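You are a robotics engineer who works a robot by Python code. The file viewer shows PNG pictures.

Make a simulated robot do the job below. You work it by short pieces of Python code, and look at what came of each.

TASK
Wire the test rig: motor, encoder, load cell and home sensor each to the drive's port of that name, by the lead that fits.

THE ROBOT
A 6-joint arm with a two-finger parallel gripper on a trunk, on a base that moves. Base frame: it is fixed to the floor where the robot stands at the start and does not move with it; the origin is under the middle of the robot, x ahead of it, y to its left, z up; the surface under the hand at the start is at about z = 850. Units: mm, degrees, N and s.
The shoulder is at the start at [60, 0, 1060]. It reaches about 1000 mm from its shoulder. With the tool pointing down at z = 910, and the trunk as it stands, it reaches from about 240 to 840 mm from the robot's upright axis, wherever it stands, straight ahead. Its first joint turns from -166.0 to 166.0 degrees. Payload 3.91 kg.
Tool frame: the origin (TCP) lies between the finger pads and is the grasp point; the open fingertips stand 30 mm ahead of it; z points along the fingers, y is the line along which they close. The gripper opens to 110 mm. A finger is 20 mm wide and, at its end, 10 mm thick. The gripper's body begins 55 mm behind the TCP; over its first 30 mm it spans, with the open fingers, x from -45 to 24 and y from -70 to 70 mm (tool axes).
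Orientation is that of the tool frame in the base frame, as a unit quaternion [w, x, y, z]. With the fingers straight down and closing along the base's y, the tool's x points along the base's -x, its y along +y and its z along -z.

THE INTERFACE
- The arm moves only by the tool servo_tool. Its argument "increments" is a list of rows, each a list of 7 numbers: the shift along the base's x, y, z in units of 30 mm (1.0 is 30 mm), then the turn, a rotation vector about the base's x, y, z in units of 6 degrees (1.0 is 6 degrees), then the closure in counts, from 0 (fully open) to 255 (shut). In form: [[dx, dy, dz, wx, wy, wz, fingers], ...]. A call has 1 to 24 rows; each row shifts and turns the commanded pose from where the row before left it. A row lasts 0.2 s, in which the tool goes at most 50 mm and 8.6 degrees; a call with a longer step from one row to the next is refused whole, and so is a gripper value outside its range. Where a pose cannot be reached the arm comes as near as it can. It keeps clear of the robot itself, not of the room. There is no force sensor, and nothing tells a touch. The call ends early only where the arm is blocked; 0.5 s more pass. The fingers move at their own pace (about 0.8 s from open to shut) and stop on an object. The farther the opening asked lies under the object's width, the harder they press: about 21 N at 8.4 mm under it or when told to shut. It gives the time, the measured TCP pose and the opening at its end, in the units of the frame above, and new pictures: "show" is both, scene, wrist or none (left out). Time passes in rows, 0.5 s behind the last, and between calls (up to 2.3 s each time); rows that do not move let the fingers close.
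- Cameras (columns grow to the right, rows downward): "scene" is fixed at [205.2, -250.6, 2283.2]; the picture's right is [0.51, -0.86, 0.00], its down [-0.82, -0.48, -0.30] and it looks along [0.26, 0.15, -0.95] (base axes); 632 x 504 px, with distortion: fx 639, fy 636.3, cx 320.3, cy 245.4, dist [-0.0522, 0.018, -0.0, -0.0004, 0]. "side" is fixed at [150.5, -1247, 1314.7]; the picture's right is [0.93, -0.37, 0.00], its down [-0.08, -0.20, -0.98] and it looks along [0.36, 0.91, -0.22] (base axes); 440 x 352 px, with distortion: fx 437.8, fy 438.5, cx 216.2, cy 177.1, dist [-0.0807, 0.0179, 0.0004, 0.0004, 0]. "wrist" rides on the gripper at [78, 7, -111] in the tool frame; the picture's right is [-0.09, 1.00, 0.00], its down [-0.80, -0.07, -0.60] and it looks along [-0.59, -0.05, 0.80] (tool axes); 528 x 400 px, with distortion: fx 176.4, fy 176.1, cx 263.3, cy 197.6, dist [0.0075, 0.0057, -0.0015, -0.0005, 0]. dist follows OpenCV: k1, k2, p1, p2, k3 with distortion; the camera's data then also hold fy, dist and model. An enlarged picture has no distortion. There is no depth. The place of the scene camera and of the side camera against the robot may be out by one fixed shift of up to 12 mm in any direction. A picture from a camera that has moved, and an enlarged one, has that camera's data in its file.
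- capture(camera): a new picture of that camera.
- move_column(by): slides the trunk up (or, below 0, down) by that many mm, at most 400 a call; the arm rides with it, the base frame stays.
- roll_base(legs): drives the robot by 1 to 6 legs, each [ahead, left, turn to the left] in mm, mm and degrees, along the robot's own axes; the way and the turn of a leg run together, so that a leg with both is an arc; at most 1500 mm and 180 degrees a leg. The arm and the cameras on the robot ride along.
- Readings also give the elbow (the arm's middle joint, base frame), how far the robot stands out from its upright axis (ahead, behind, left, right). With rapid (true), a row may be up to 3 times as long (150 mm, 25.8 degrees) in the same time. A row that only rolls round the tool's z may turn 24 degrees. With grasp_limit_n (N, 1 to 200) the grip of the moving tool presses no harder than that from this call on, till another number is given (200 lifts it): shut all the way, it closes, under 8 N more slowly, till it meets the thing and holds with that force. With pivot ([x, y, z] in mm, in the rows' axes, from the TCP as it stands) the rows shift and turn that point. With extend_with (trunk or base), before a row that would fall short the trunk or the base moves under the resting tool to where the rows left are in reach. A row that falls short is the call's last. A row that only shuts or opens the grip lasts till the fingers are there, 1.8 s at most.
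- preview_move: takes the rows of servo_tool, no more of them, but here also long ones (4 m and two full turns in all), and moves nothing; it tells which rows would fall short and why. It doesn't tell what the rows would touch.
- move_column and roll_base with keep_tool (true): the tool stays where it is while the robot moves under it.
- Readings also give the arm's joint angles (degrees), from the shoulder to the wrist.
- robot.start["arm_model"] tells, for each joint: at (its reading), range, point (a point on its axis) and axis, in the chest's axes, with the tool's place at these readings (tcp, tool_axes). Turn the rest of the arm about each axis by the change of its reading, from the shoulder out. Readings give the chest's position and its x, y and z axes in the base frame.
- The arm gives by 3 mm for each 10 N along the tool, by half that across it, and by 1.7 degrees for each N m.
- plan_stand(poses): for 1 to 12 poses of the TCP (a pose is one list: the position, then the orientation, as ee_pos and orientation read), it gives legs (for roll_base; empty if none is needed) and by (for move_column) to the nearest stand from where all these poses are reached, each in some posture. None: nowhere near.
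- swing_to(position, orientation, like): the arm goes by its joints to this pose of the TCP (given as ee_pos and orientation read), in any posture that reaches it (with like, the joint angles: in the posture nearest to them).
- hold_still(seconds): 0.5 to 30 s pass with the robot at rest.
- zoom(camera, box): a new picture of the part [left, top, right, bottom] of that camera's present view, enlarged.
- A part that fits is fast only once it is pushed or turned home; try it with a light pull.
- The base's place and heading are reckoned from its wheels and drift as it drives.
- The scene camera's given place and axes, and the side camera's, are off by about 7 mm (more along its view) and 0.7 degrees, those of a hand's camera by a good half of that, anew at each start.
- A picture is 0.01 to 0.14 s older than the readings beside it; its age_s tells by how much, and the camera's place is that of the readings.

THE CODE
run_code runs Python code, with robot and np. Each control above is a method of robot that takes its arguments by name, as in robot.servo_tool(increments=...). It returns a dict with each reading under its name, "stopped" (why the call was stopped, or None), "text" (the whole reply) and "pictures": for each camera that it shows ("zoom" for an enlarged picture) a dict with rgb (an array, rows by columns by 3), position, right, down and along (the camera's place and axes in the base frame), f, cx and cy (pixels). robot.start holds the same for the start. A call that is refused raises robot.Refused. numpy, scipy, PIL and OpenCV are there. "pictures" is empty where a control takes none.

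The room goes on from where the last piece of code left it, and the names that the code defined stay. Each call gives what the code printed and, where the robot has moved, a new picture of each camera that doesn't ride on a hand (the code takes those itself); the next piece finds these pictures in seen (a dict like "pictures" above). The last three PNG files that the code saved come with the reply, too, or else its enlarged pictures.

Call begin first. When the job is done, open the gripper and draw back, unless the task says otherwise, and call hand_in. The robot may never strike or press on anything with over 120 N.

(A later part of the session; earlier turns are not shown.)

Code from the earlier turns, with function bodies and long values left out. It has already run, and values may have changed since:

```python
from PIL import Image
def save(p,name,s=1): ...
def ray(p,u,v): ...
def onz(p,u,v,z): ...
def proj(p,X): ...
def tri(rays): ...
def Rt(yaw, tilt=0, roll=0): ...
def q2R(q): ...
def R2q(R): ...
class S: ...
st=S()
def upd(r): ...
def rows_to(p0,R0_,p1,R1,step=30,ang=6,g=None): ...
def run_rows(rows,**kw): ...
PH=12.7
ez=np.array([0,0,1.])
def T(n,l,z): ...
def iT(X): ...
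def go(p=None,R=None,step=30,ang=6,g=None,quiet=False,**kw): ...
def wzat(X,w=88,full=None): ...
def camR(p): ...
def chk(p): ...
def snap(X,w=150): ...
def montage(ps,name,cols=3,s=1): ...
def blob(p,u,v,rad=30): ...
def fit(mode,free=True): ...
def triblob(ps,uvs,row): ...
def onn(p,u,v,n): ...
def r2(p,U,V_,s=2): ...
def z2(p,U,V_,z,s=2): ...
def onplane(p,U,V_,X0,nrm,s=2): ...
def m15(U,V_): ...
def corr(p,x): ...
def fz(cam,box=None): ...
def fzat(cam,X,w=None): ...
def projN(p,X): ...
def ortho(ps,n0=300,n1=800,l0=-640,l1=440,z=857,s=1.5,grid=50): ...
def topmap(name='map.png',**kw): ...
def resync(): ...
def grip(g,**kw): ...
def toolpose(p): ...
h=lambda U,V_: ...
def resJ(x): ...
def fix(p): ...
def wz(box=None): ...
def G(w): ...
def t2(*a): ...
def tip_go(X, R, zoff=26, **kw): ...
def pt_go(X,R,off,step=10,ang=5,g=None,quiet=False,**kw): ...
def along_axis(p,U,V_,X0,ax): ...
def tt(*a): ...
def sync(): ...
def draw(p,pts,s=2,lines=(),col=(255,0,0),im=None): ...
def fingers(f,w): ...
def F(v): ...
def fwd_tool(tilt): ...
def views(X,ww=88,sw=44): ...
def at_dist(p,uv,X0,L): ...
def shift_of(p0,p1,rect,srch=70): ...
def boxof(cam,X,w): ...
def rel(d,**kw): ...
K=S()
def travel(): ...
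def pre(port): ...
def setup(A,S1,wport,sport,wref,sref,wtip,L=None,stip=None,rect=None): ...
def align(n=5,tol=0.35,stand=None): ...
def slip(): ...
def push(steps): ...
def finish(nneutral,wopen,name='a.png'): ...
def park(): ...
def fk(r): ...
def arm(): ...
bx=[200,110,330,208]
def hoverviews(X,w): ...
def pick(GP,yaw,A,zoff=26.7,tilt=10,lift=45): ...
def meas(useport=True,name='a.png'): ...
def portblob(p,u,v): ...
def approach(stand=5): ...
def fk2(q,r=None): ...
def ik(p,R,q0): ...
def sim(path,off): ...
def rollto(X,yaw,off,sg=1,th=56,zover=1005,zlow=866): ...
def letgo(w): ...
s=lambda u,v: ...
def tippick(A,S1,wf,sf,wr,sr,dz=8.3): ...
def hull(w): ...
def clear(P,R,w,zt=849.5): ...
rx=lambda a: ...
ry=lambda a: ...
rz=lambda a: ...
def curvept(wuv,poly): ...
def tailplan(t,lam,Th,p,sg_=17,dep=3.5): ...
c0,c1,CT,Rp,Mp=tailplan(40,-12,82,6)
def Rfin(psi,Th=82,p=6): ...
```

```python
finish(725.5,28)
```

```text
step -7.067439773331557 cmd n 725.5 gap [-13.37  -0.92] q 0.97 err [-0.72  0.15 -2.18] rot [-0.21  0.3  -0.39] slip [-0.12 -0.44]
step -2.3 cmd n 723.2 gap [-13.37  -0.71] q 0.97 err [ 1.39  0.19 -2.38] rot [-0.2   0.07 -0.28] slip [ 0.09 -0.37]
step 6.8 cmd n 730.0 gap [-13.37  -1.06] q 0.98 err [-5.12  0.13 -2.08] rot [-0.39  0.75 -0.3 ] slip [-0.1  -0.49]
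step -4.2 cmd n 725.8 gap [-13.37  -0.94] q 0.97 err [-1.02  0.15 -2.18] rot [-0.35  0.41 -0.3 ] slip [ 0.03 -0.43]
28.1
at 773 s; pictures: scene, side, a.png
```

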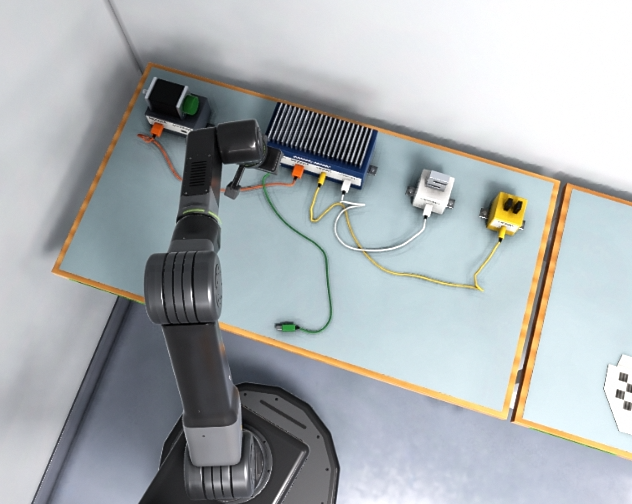

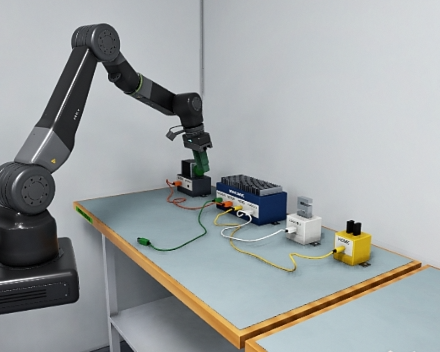

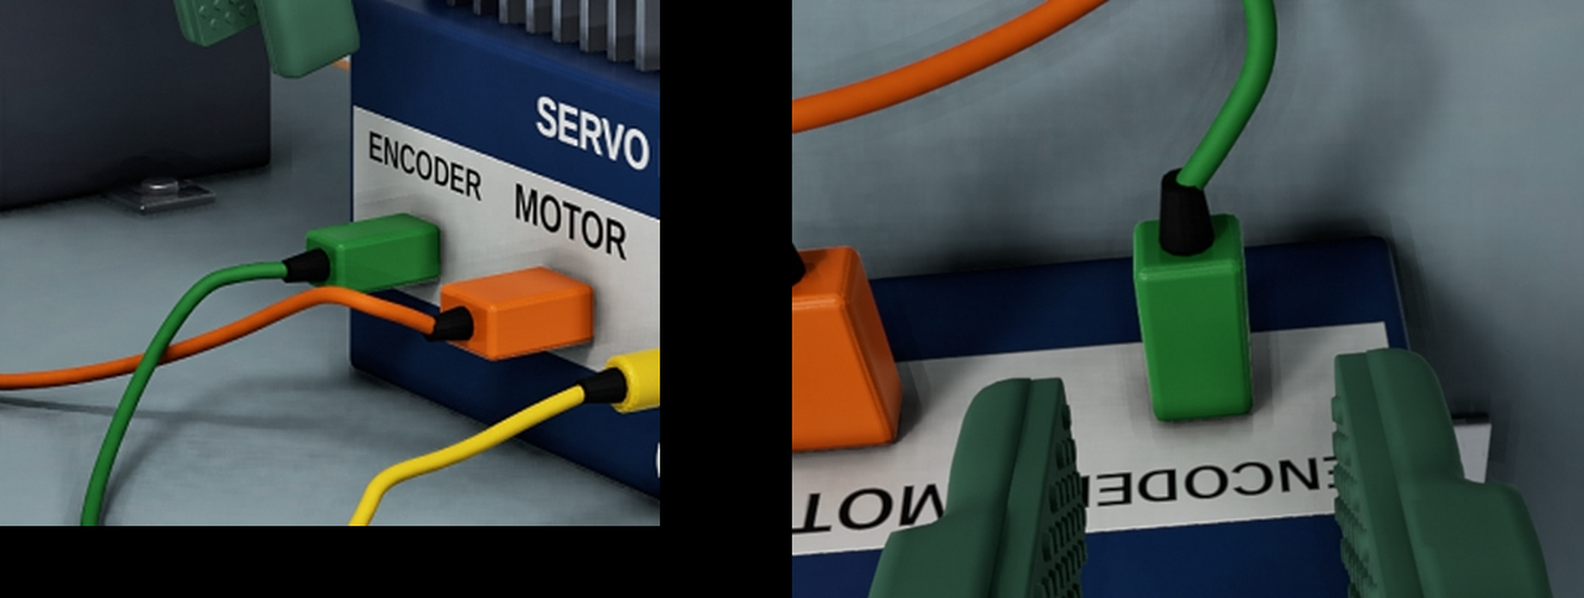

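```python
sc=fz('scene'); print(iT(onz(sc,276,326,860)),iT(onz(sc,296,328,863)))
Z=np.array([0,0,30.5])
sim([(T(500,-120,990),Rt(PH+60,10)),(T(385,-165,930),Rt(PH+100,15)),(T(385,-165,895),Rt(PH+100,15))],Z)
pt_go(T(500,-120,990),Rt(PH+60,10),Z,step=25,g=G(12),quiet=True)
pt_go(T(385,-165,930),Rt(PH+100,15),Z,step=25,quiet=True)
pt_go(T(383,-160,895),Rt(PH+100,15),Z,step=15); sync()
A=wzat(T(385,-195,856),170); S1=fzat('side',T(385,-185,870),60)
Image.fromarray(draw(A,fingers(A,12))).save('a.png'); Image.fromarray(draw(S1,fingers(A,12))).save('b.png')
print([proj(S1,Y)*2+.5 for Y in fingers(A,12)])
```

```text
[ 367.08 -134.71  860.  ] [ 375.76 -179.33  863.  ]
q [-19.  26.   0.  96.  10.  52. -59.] maxstep 7.0 min|j6| 49.0 e 0.0 wrist [ 479. -155. 1222.] fore [ 478.  -91. 1232.]
q [  -9.   26.    0.  110.   19.   49. -118.] maxstep 7.0 min|j6| 49.0 e 0.0 wrist [ 395. -225. 1157.] fore [ 415. -165. 1172.]
q [  -9.   31.    0.  111.   21.   44. -121.] maxstep 3.0 min|j6| 44.0 e 0.0 wrist [ 395. -225. 1122.] fore [ 419. -166. 1137.]
cmdT [ 384.37 -167.77  924.46] errT [ 0.72 -1.12  1.54] rot [0.38 0.19 0.18] w 12.0 j [-9.4, 30.8, 0.0, 111.4, 21.9, 43.7, -120.2]
[array([374.63, 148.93]), array([317.74, 164.69]), array([430.92, 195.62]), array([373.91, 211.88])]
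at 780 s; pictures: scene, side, a.png, b.png
```

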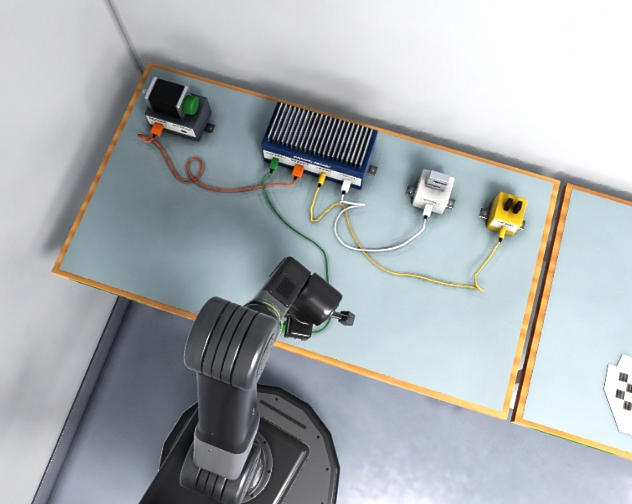

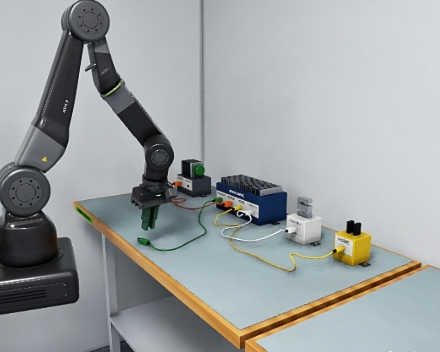

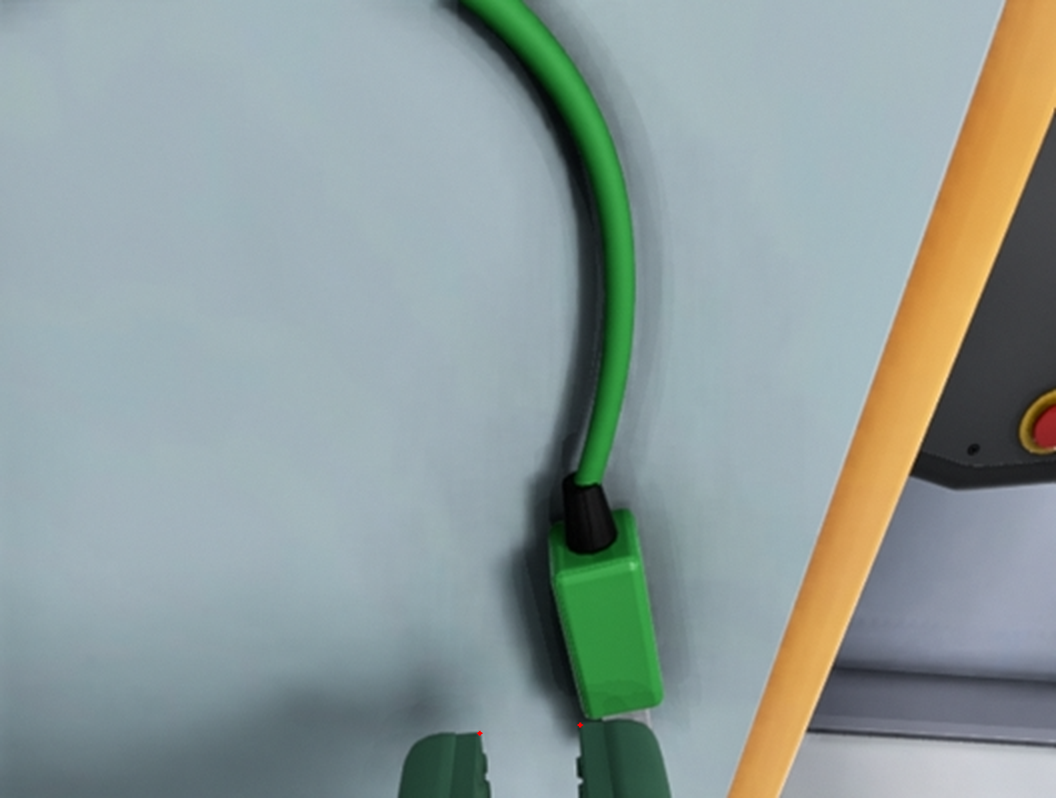

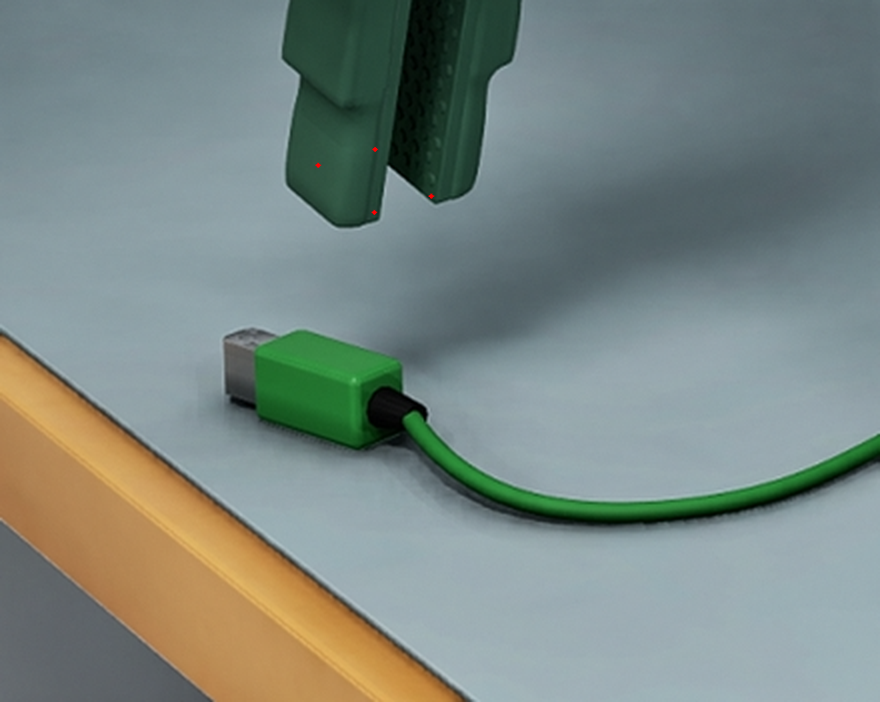

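```python
sh=np.array([-5,-7])
be=t2((A,(588,484)),(S1,s(414,418)))
fr=t2((A,(624,712)),(S1,s(280,339))); rr=t2((A,(598,570)),(S1,s(376,372)))
zt=(fr[2]+rr[2])/2; a=z2(A,598,570,zt); b=z2(A,624,712,zt); print('plug yaw',np.degrees(np.arctan2(*(b-a)[[1,0]]))-PH, zt)
for wuv in [(596,460),(604,430),(612,390),(618,340),(620,280)]:
    out=[]
    for z in (850,852,854,856,858):
        Y=z2(A,*wuv,z); out.append(tuple((proj(S1,Y)*2+.5-sh).round()))
    print(wuv,iT(z2(A,*wuv,855)),[(int(a),int(b)) for a,b in out])
```

```text
[ 375.89 -184.06  858.13] [0.49, 0.49]
[ 364.81 -147.1   865.33] [0.23, 0.23]
[ 373.13 -174.01  864.97] [0.1, 0.1]
plug yaw 107.24879350893241 865.1507205441089
(596, 460) [ 374.4  -185.77  855.  ] [(401, 457), (404, 449), (407, 440), (411, 432), (415, 424)]
(604, 430) [ 373.9  -190.39  855.  ] [(409, 465), (412, 456), (416, 448), (419, 440), (422, 432)]
(612, 390) [ 373.65 -196.22  855.  ] [(421, 475), (424, 466), (428, 458), (431, 449), (434, 441)]
(618, 340) [ 373.89 -203.    855.  ] [(438, 486), (441, 477), (444, 468), (447, 460), (451, 451)]
(620, 280) [ 374.84 -210.49  855.  ] [(460, 497), (463, 488), (466, 479), (469, 471), (472, 462)]
at 780 s; pictures: none, as the robot has not moved
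```

```python
Rpick=rz(PH+112)@Rp
Gc=T(374.2,-198.3,857.0)
path=[(Gc+[0,0,30],Rpick),(Gc,Rpick),(Gc+[0,0,60],Rpick),(T(420,-40,925),Rfin(95,20,20)),(T(470,110,935),Rfin(80,60,15)),(T(470,125,935),Rfin(80,95,10)),(T(470,130,870),Rfin(80,84,6))]
sim(path,CT)
pt_go(Gc+[0,0,28],Rpick,CT,step=8,ang=4,g=G(10.5)); sync()
A=wz(bx); S1=fzat('side',T(375,-190,870),50)
Image.fromarray(draw(A,list(fingers(A,10.5))+[Gc,be])).save('a.png'); Image.fromarray(draw(S1,list(fingers(A,10.5))+[Gc,be])).save('b.png')
```

```text
q [  17.   39.    0.  110.   51.   56. -160.] maxstep 9.0 min|j6| 44.0 e 0.0 wrist [ 329. -339. 1066.] fore [ 386. -325. 1093.]
q [  17.   44.    0.  109.   54.   53. -165.] maxstep 3.0 min|j6| 53.0 e 0.0 wrist [ 329. -339. 1036.] fore [ 388. -329. 1060.]
q [  16.   34.    0.  110.   49.   59. -155.] maxstep 5.0 min|j6| 53.0 e 0.0 wrist [ 329. -339. 1096.] fore [ 384. -321. 1125.]
q [-33.  26.   0. 112.  16.  33. -62.] maxstep 20.0 min|j6| 32.0 e 0.1 wrist [ 395.  -81. 1153.] fore [ 386.  -18. 1165.]
q [-37.  45.   0.  77.  32.  73. -28.] maxstep 5.0 min|j6| 33.0 e 0.0 wrist [ 564.   27. 1130.] fore [ 558.   85. 1159.]
q [-30.  60.   0.  63.  50. 100. -20.] maxstep 4.0 min|j6| 73.0 e 0.0 wrist [ 637.   -4. 1033.] fore [ 651.   44. 1074.]
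q [-31.  63.   0.  67.  48.  88. -32.] maxstep 6.0 min|j6| 88.0 e 0.0 wrist [618.   1. 995.] fore [ 633.   52. 1032.]
cmdT [ 368.21 -209.63  910.34] errT [ 2.89 -0.4   0.16] rot [-0.16  0.01 -0.37] w 9.9 j [16.5, 38.9, 0.0, 109.7, 51.8, 55.2, -160.0]
at 783 s; pictures: scene, side, a.png, b.png
```

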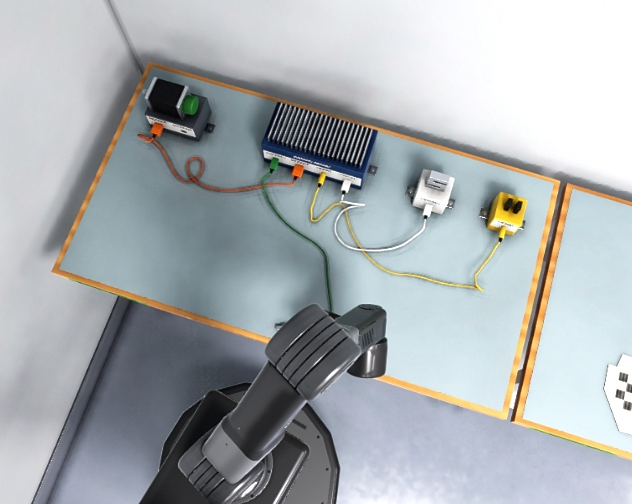

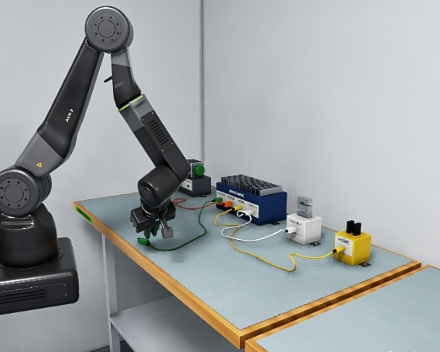

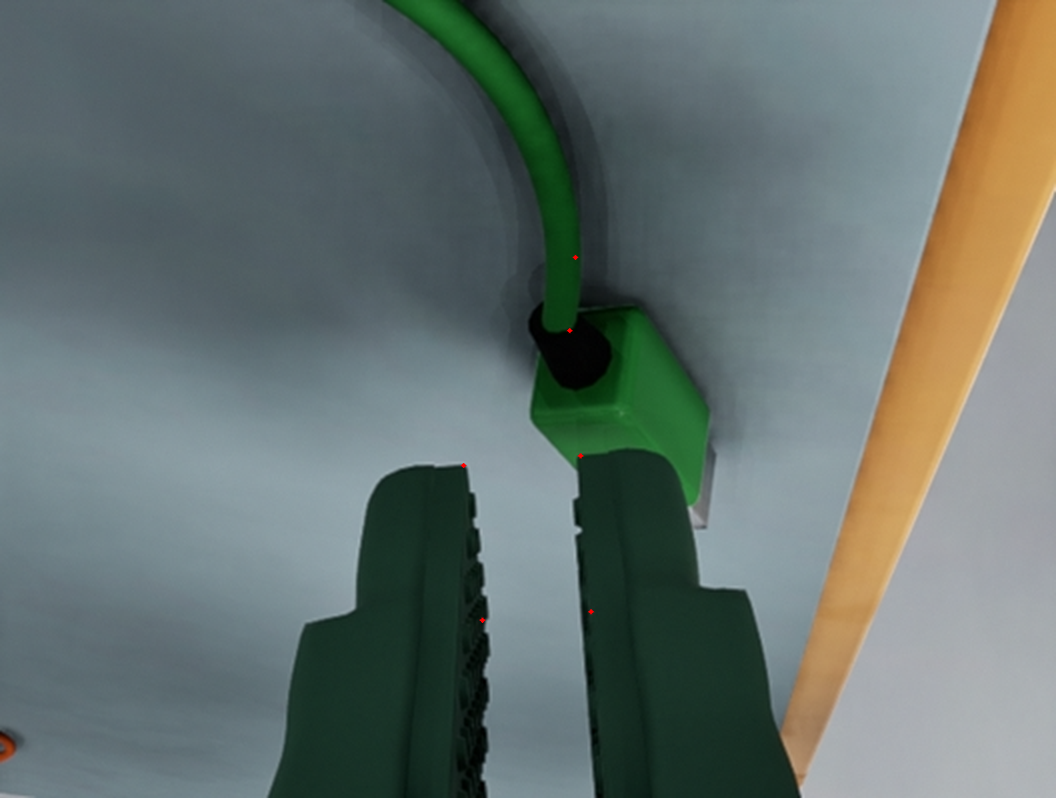

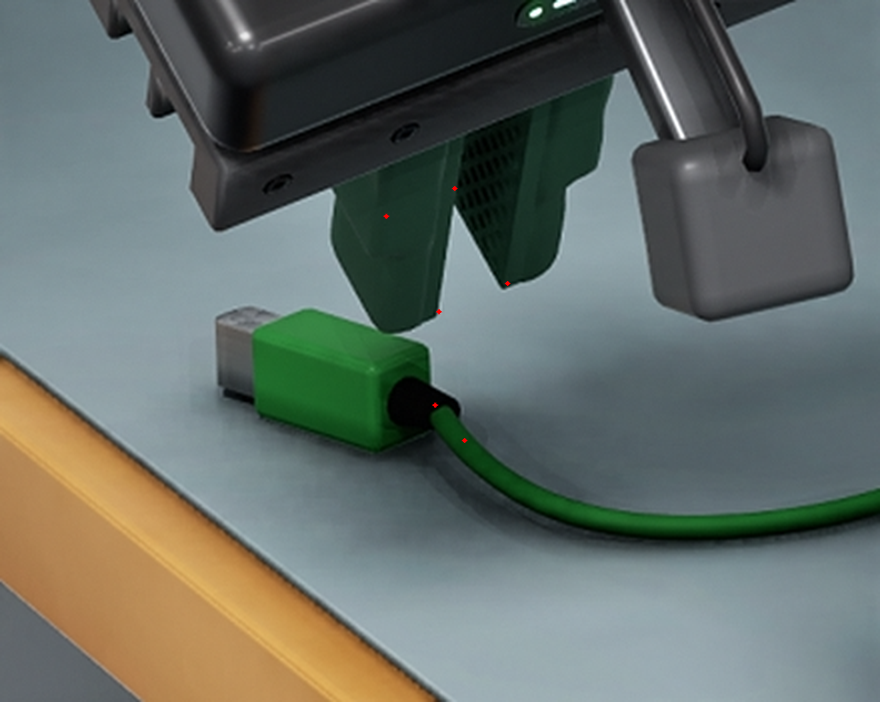

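```python
sh=np.array([2,-6])
be2=t2((A,(559,318)),(S1,s(444,414))); dd=be2-be; print(iT(dd))
dd=np.clip(dd,-2,2)
Gc=Gc+dd; print(iT(Gc))
Gc[2]=max(Gc[2],856.6)
pt_go(Gc+[0,0,10],Rpick,CT,step=4,quiet=True); sync()
pt_go(Gc,Rpick,CT,step=2)
a=wz(bx); print(iT(a['P']+a['Rt']@CT), clear(a['P'],a['Rt'],10,848.7))
sa=fzat('side',T(375,-190,865),50)
print('w',grip(255)); b=wz(bx)
go(st.cp+[0,0,25],step=5,quiet=True); c=wz(bx); sc=fzat('side',T(375,-190,875),50)
montage([a,sa,b,c,sc],'a.png',3,1.15)
```

```text
[ 376.93 -186.25  857.94] [0.08, 0.08]
[ 1.03 -2.18 -0.19]
[ 375.23 -200.48  856.81]
cmdT [ 369.25 -211.81  882.15] errT [ 1.93 -1.1  -0.05] rot [ 0.01 -0.15  0.11] w 9.9 j [17.2, 44.0, 0.0, 108.9, 53.9, 53.2, -164.9]
[ 375.45 -200.83  855.12] {'tip': -0.4, 'pad': 1.9, 'step': 15.1, 'body': 45.9, 'cam': 34.0, 'wrist': 125.1}
w 2.6
at 787 s; pictures: scene, side, a.png
```

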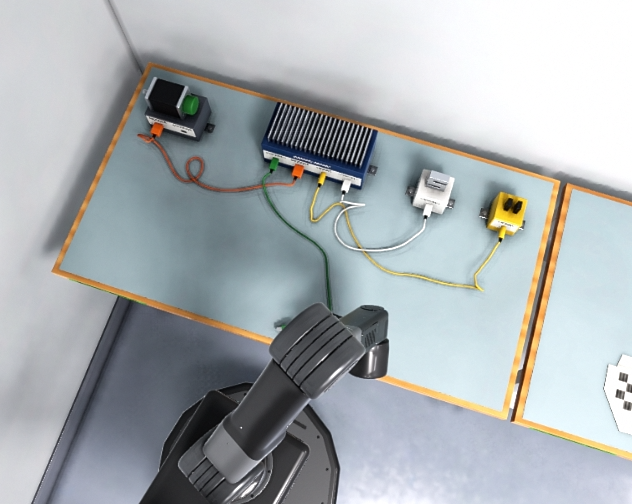

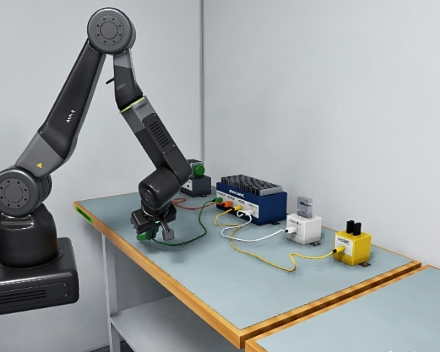

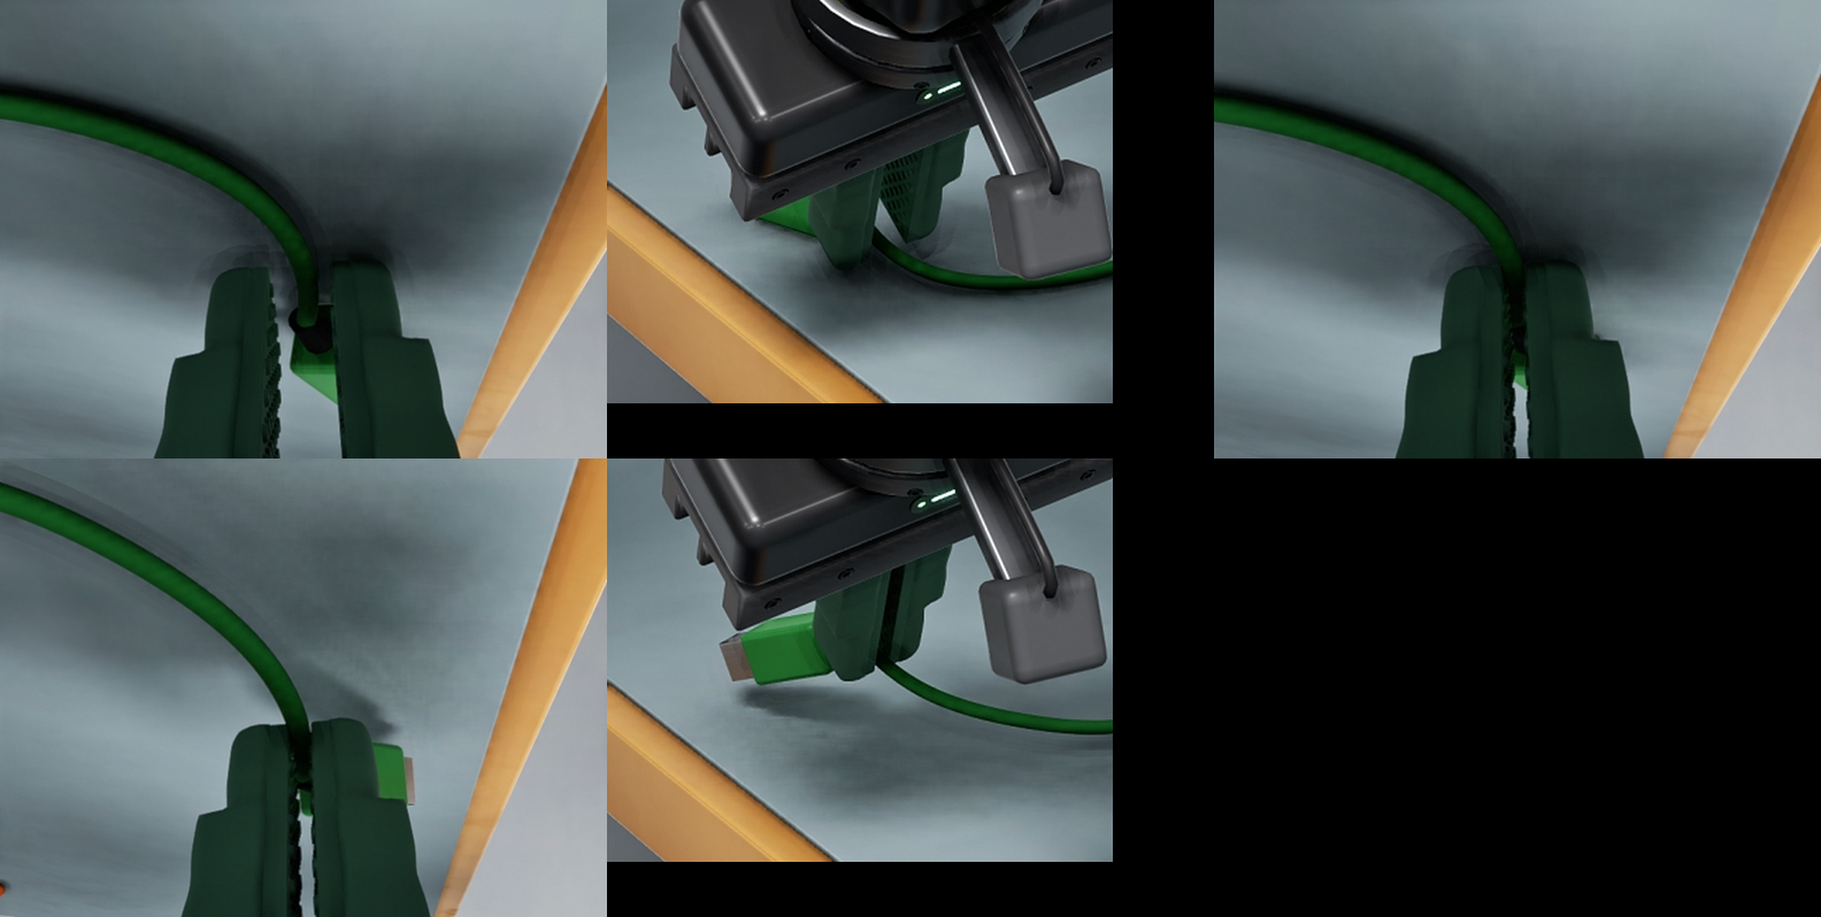

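```python
for Xq,Rq in [(Gc+[0,0,65],Rpick),(T(420,-40,930),Rfin(95,20,20)),(T(470,110,940),Rfin(80,60,15)),(T(470,125,940),Rfin(80,95,10)),(T(470,135,905),Rfin(80,84,6))]:
    pt_go(Xq,Rq,CT,step=8,ang=3,quiet=True)
sync(); a=wz(bx); print(iT(a['P']+a['Rt']@CT),clear(a['P'],a['Rt'],4),st.r['grip_width'])
montage([a,wz(),fzat('side',T(475,150,885),70),fzat('scene',T(475,150,880),110)],'a.png',2,1.3)
```

```text
[472.1  136.37 905.83] {'tip': 40.5, 'pad': 49.4, 'step': 48.8, 'body': 44.6, 'cam': 122.2, 'wrist': 121.4} 2.6
at 803 s; pictures: scene, side, a.png
```

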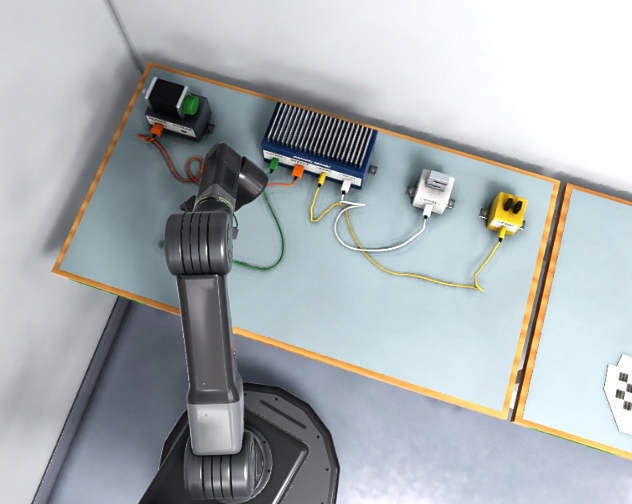

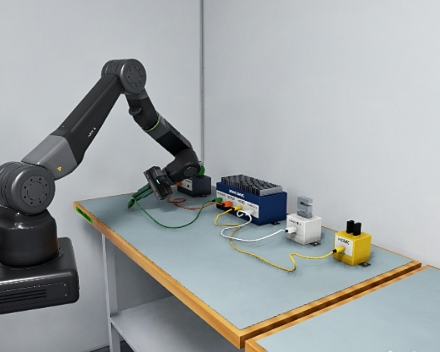

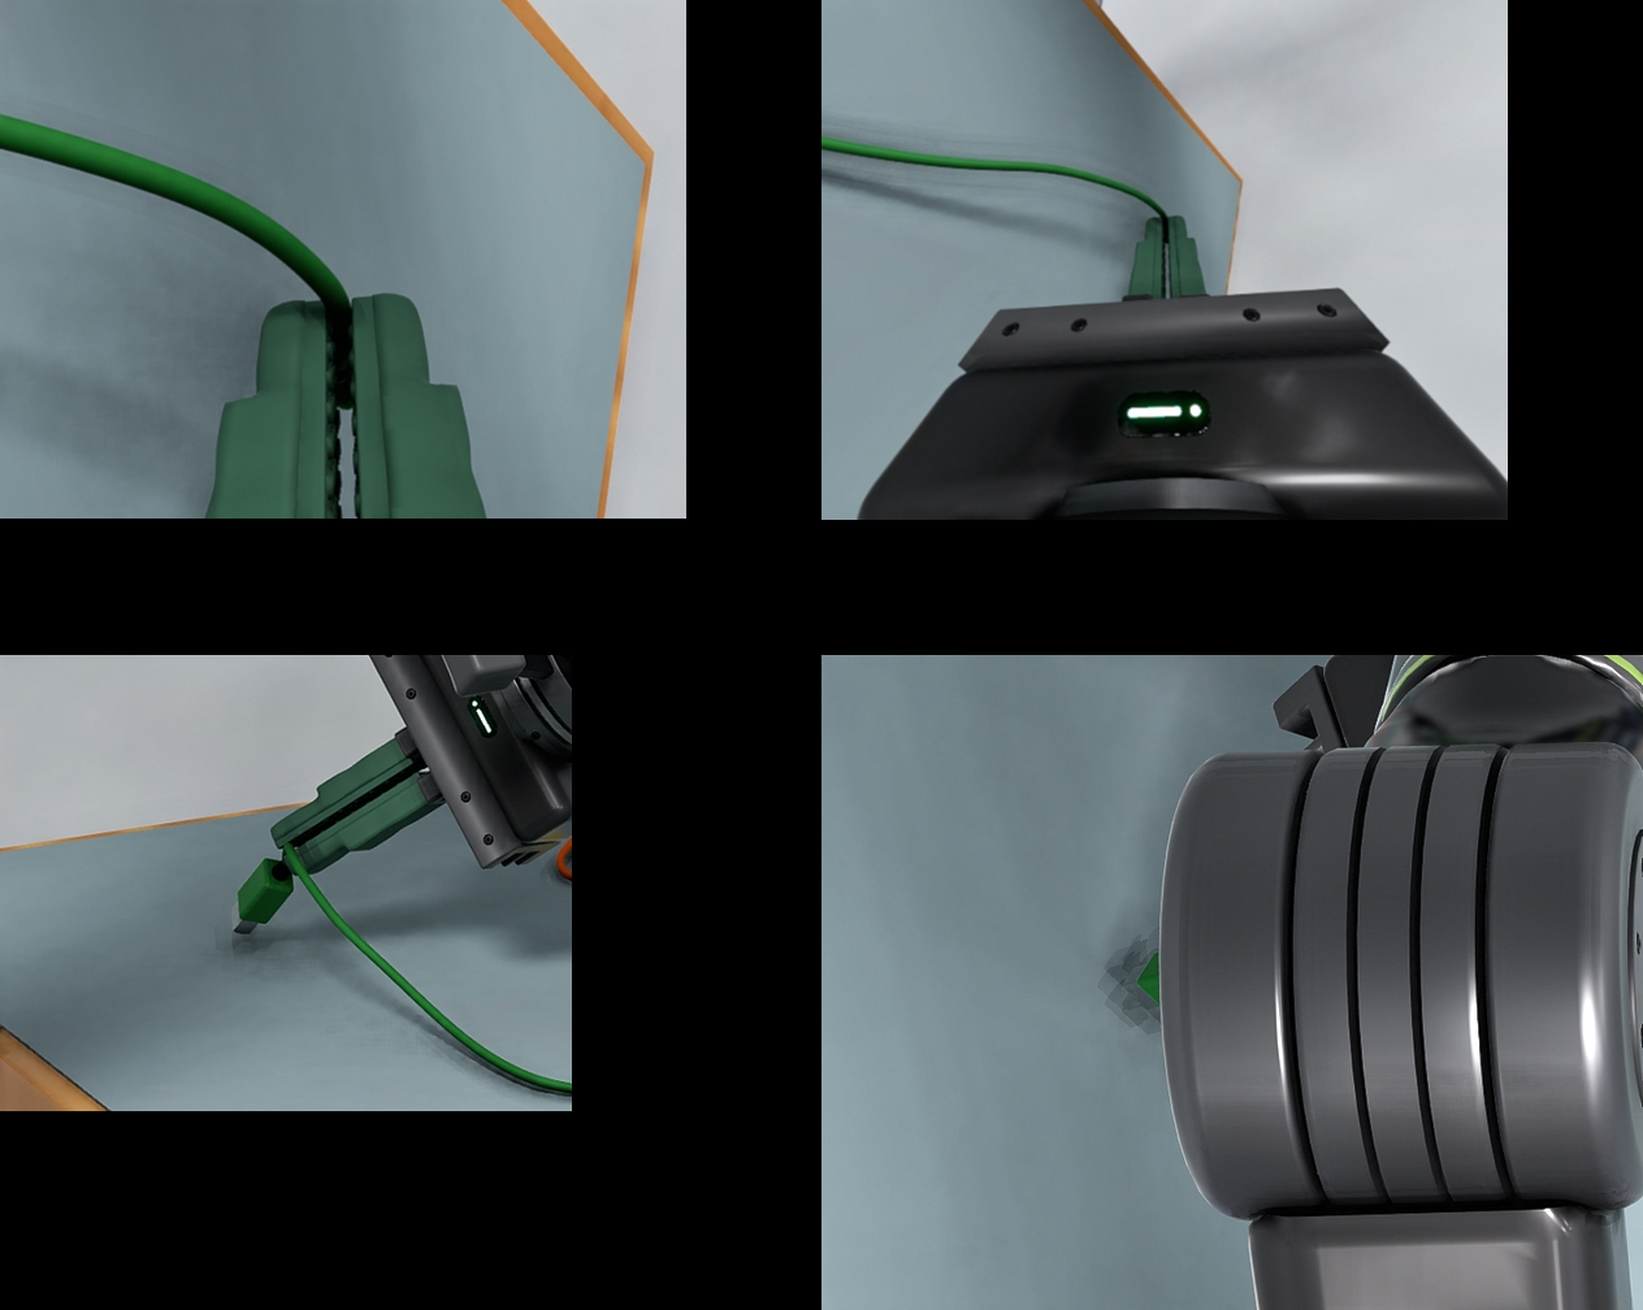

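```python
S1=fzat('side',T(465,160,878),30)
montage([S1],'a.png',1,2.2)
```

```text
at 803 s; pictures: a.png
```

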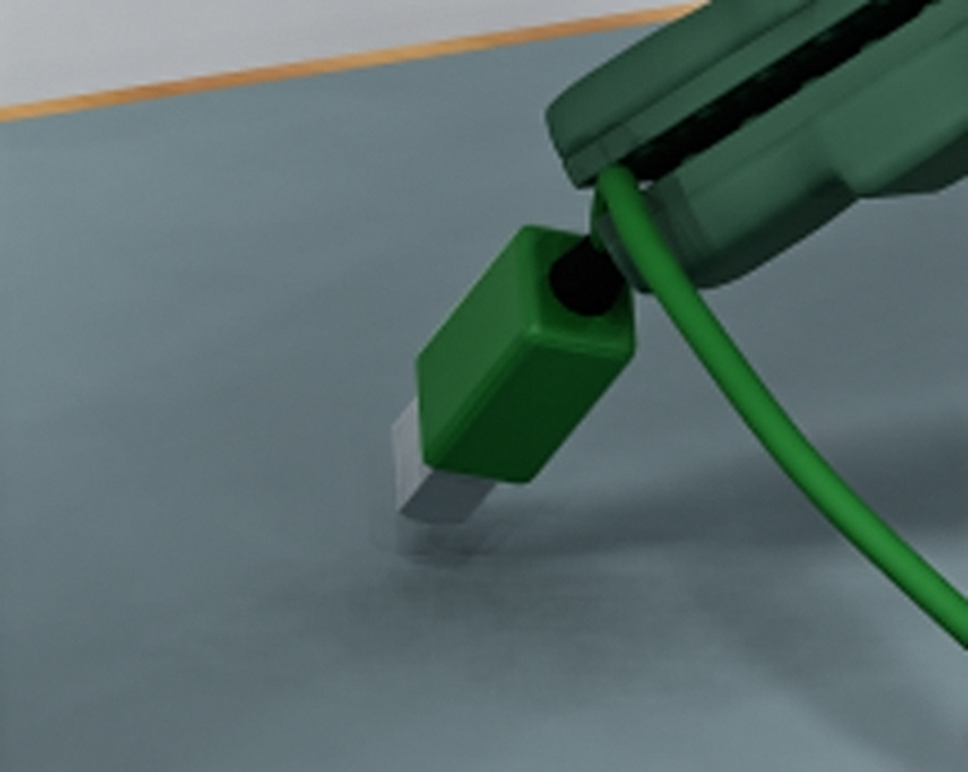

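```python
upd(robot.hold_still(seconds=4))
S2=fzat('side',T(465,160,878),30)
montage([S1,S2],'a.png',2,1.8)
```

```text
at 807 s; pictures: scene, side, a.png
```

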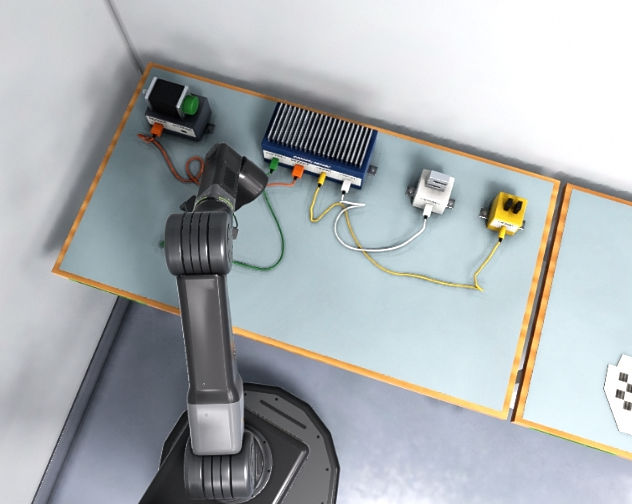

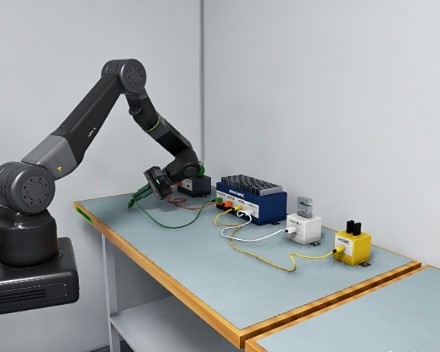

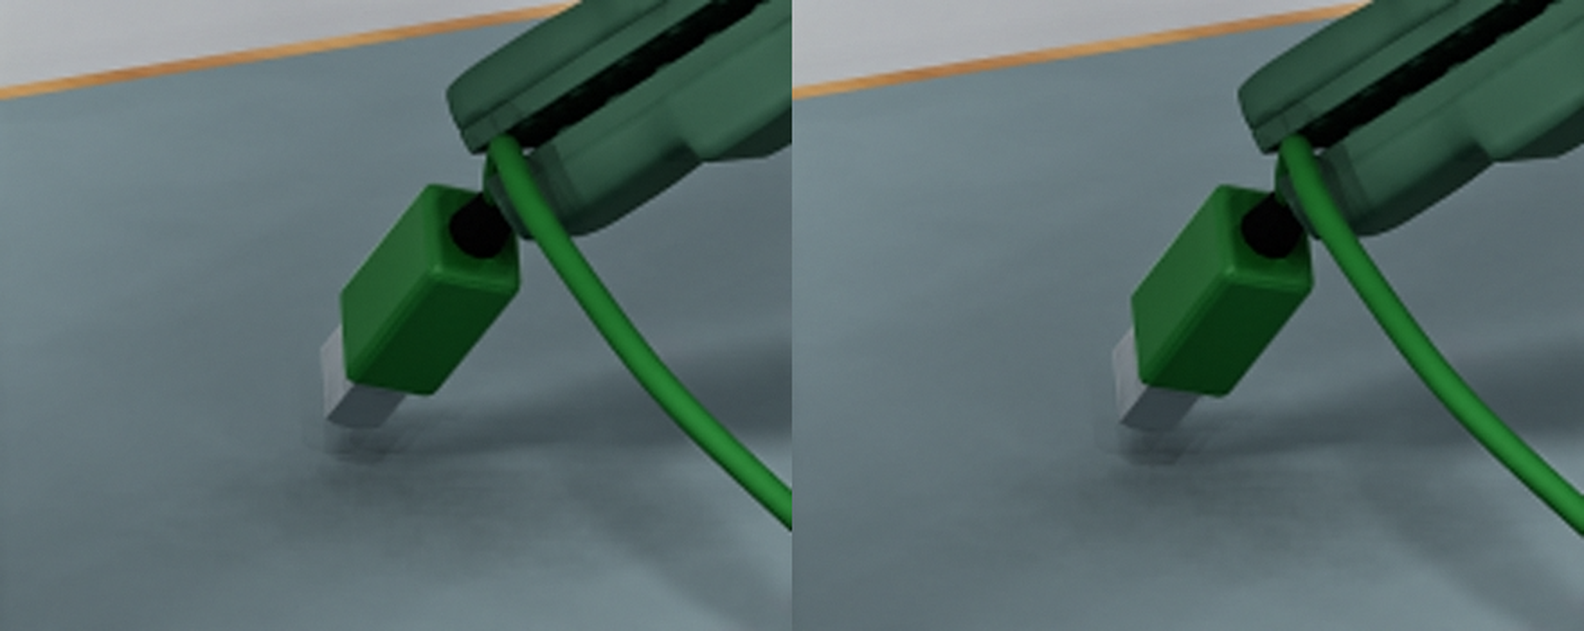

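```python
hd=np.array([np.cos(np.radians(PH+85)),np.sin(np.radians(PH+85)),0])
X0=st.cp+st.cR@CT; ims=[]
for dz,db,Th,p in [(10,4,92,12),(18,11,90,10),(25,16,87,8)]:
    Xq=X0-ez*dz-hd*db; Rq=Rfin(80,Th,p); cl=clear(Xq-Rq@CT,Rq,4); assert min(cl.values())>5,cl
    pt_go(Xq,Rq,CT,step=2,ang=2,quiet=True); ims.append(fzat('side',T(465,160,868),30)); print(cl)
montage(ims,'a.png',3,1.4)
```

```text
{'tip': 28.1, 'pad': 36.7, 'step': 35.0, 'body': 22.5, 'cam': 113.6, 'wrist': 96.8}
{'tip': 20.7, 'pad': 29.5, 'step': 27.8, 'body': 17.1, 'cam': 104.5, 'wrist': 91.7}
{'tip': 14.5, 'pad': 23.4, 'step': 22.2, 'body': 14.6, 'cam': 97.2, 'wrist': 90.4}
at 812 s; pictures: scene, side, a.png
```

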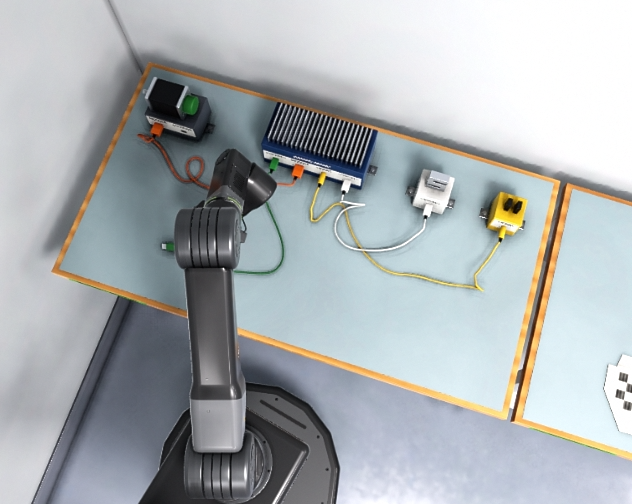

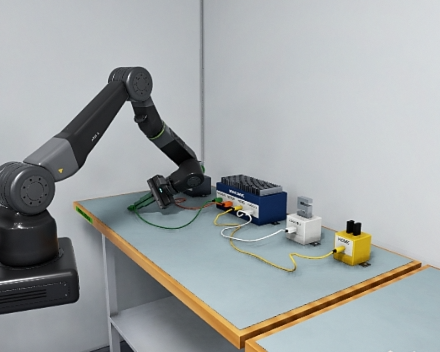

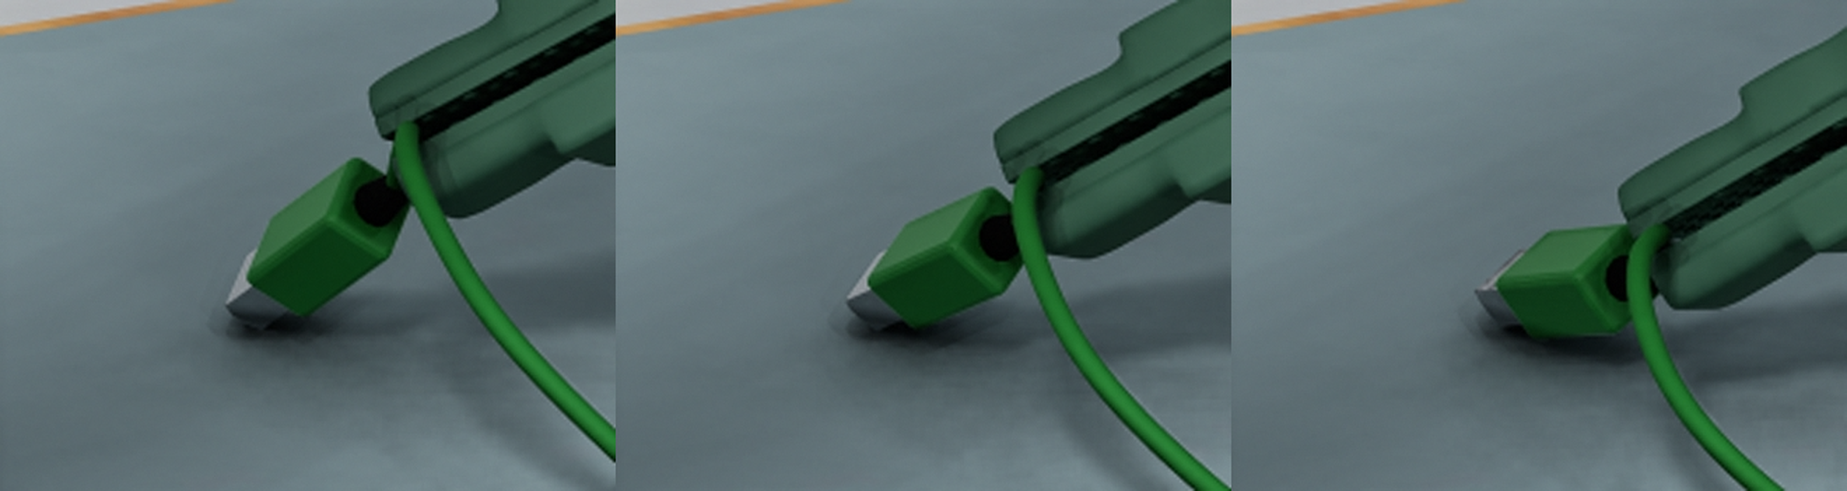

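```python
rt=np.array([hd[1],-hd[0],0]); ims=[]
for dz,db,dr,Th,p in [(25,16,6,89,9),(30,19,9,87,9),(34,21,11,85,8)]:
    Xq=X0-ez*dz-hd*db+rt*dr; Rq=Rfin(80,Th,p); cl=clear(Xq-Rq@CT,Rq,4); assert min(cl.values())>4.5,cl
    pt_go(Xq,Rq,CT,step=1.5,ang=2,quiet=True); ims.append(fzat('side',T(470,150,864),30)); print(cl)
a=wz(bx); print(clear(a['P'],a['Rt'],4))
montage(ims,'a.png',3,1.4)
```

```text
{'tip': 14.0, 'pad': 22.9, 'step': 21.2, 'body': 11.4, 'cam': 96.9, 'wrist': 86.1}
{'tip': 9.4, 'pad': 18.2, 'step': 17.3, 'body': 10.1, 'cam': 93.9, 'wrist': 87.1}
{'tip': 6.0, 'pad': 14.8, 'step': 14.3, 'body': 9.3, 'cam': 90.2, 'wrist': 87.4}
{'tip': 5.4, 'pad': 14.2, 'step': 13.8, 'body': 9.0, 'cam': 89.7, 'wrist': 87.0}
at 815 s; pictures: scene, side, a.png
```

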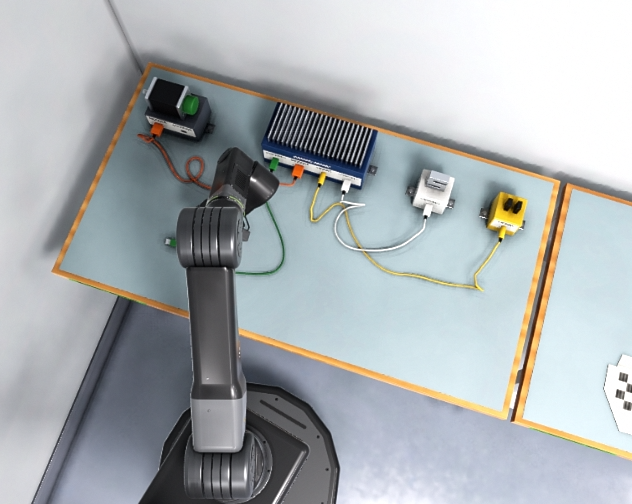

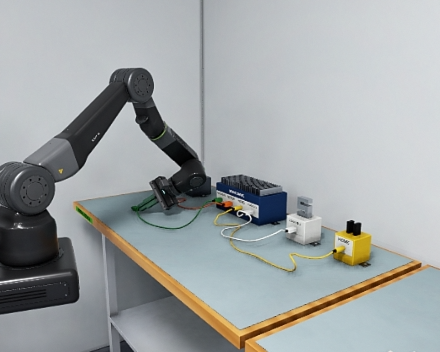

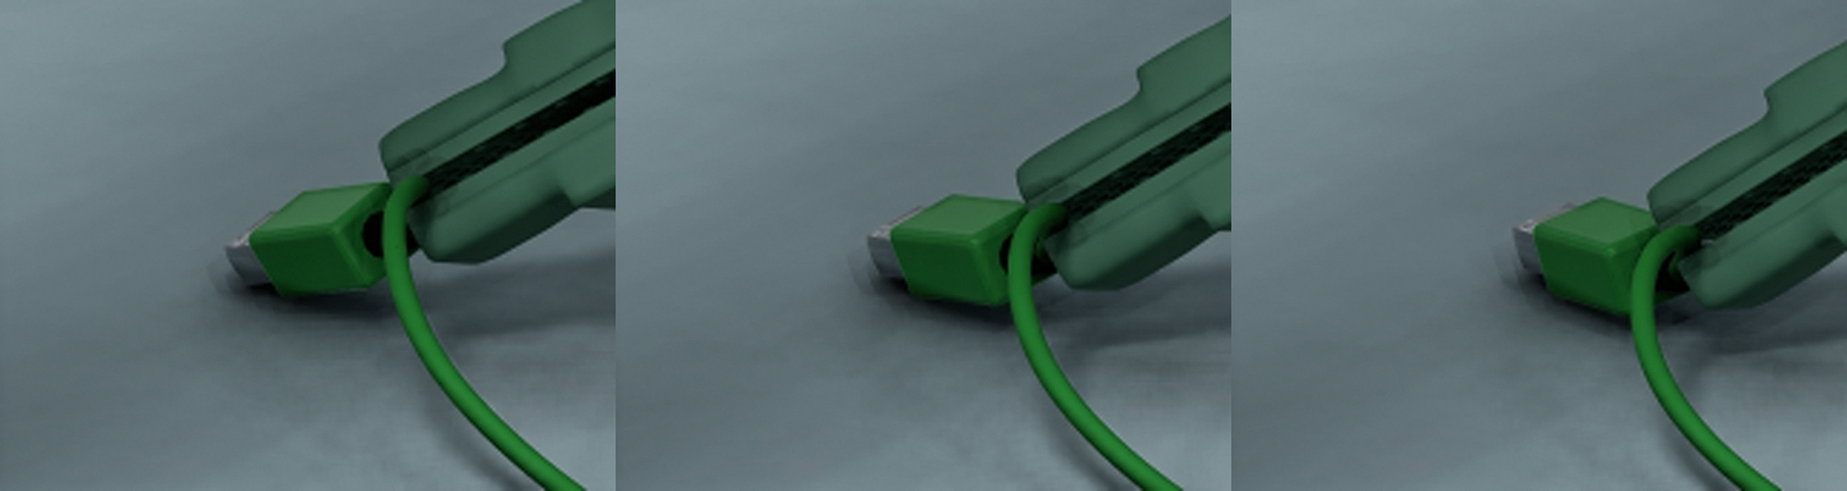

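```python
go(st.cp+[0,0,-1.2]+rt*4-hd*2,step=1,quiet=True)
a=wz(bx); print(iT(a['P']+a['Rt']@CT),clear(a['P'],a['Rt'],4))
s0=fzat('side',T(475,145,864),30)
print(grip(G(7.5))); robot.hold_still(seconds=0.5)
s1=fzat('side',T(475,145,864),30)
v=st.cR@(Rt(0,40).T@ez)
go(st.cp+v*14,step=1.5,quiet=True); s2=fzat('side',T(475,145,864),30)
go(st.cp+v*25+ez*10,step=5,quiet=True)
go(st.cp+ez*40,step=10,quiet=True); d=wz(bx)
montage([s0,s1,s2,fzat('side',T(475,145,864),30),d],'a.png',3,1.15)
```

```text
[484.45 111.38 870.12] {'tip': 4.4, 'pad': 13.2, 'step': 12.7, 'body': 8.0, 'cam': 88.6, 'wrist': 86.1}
6.9
at 823 s; pictures: scene, side, a.png
```

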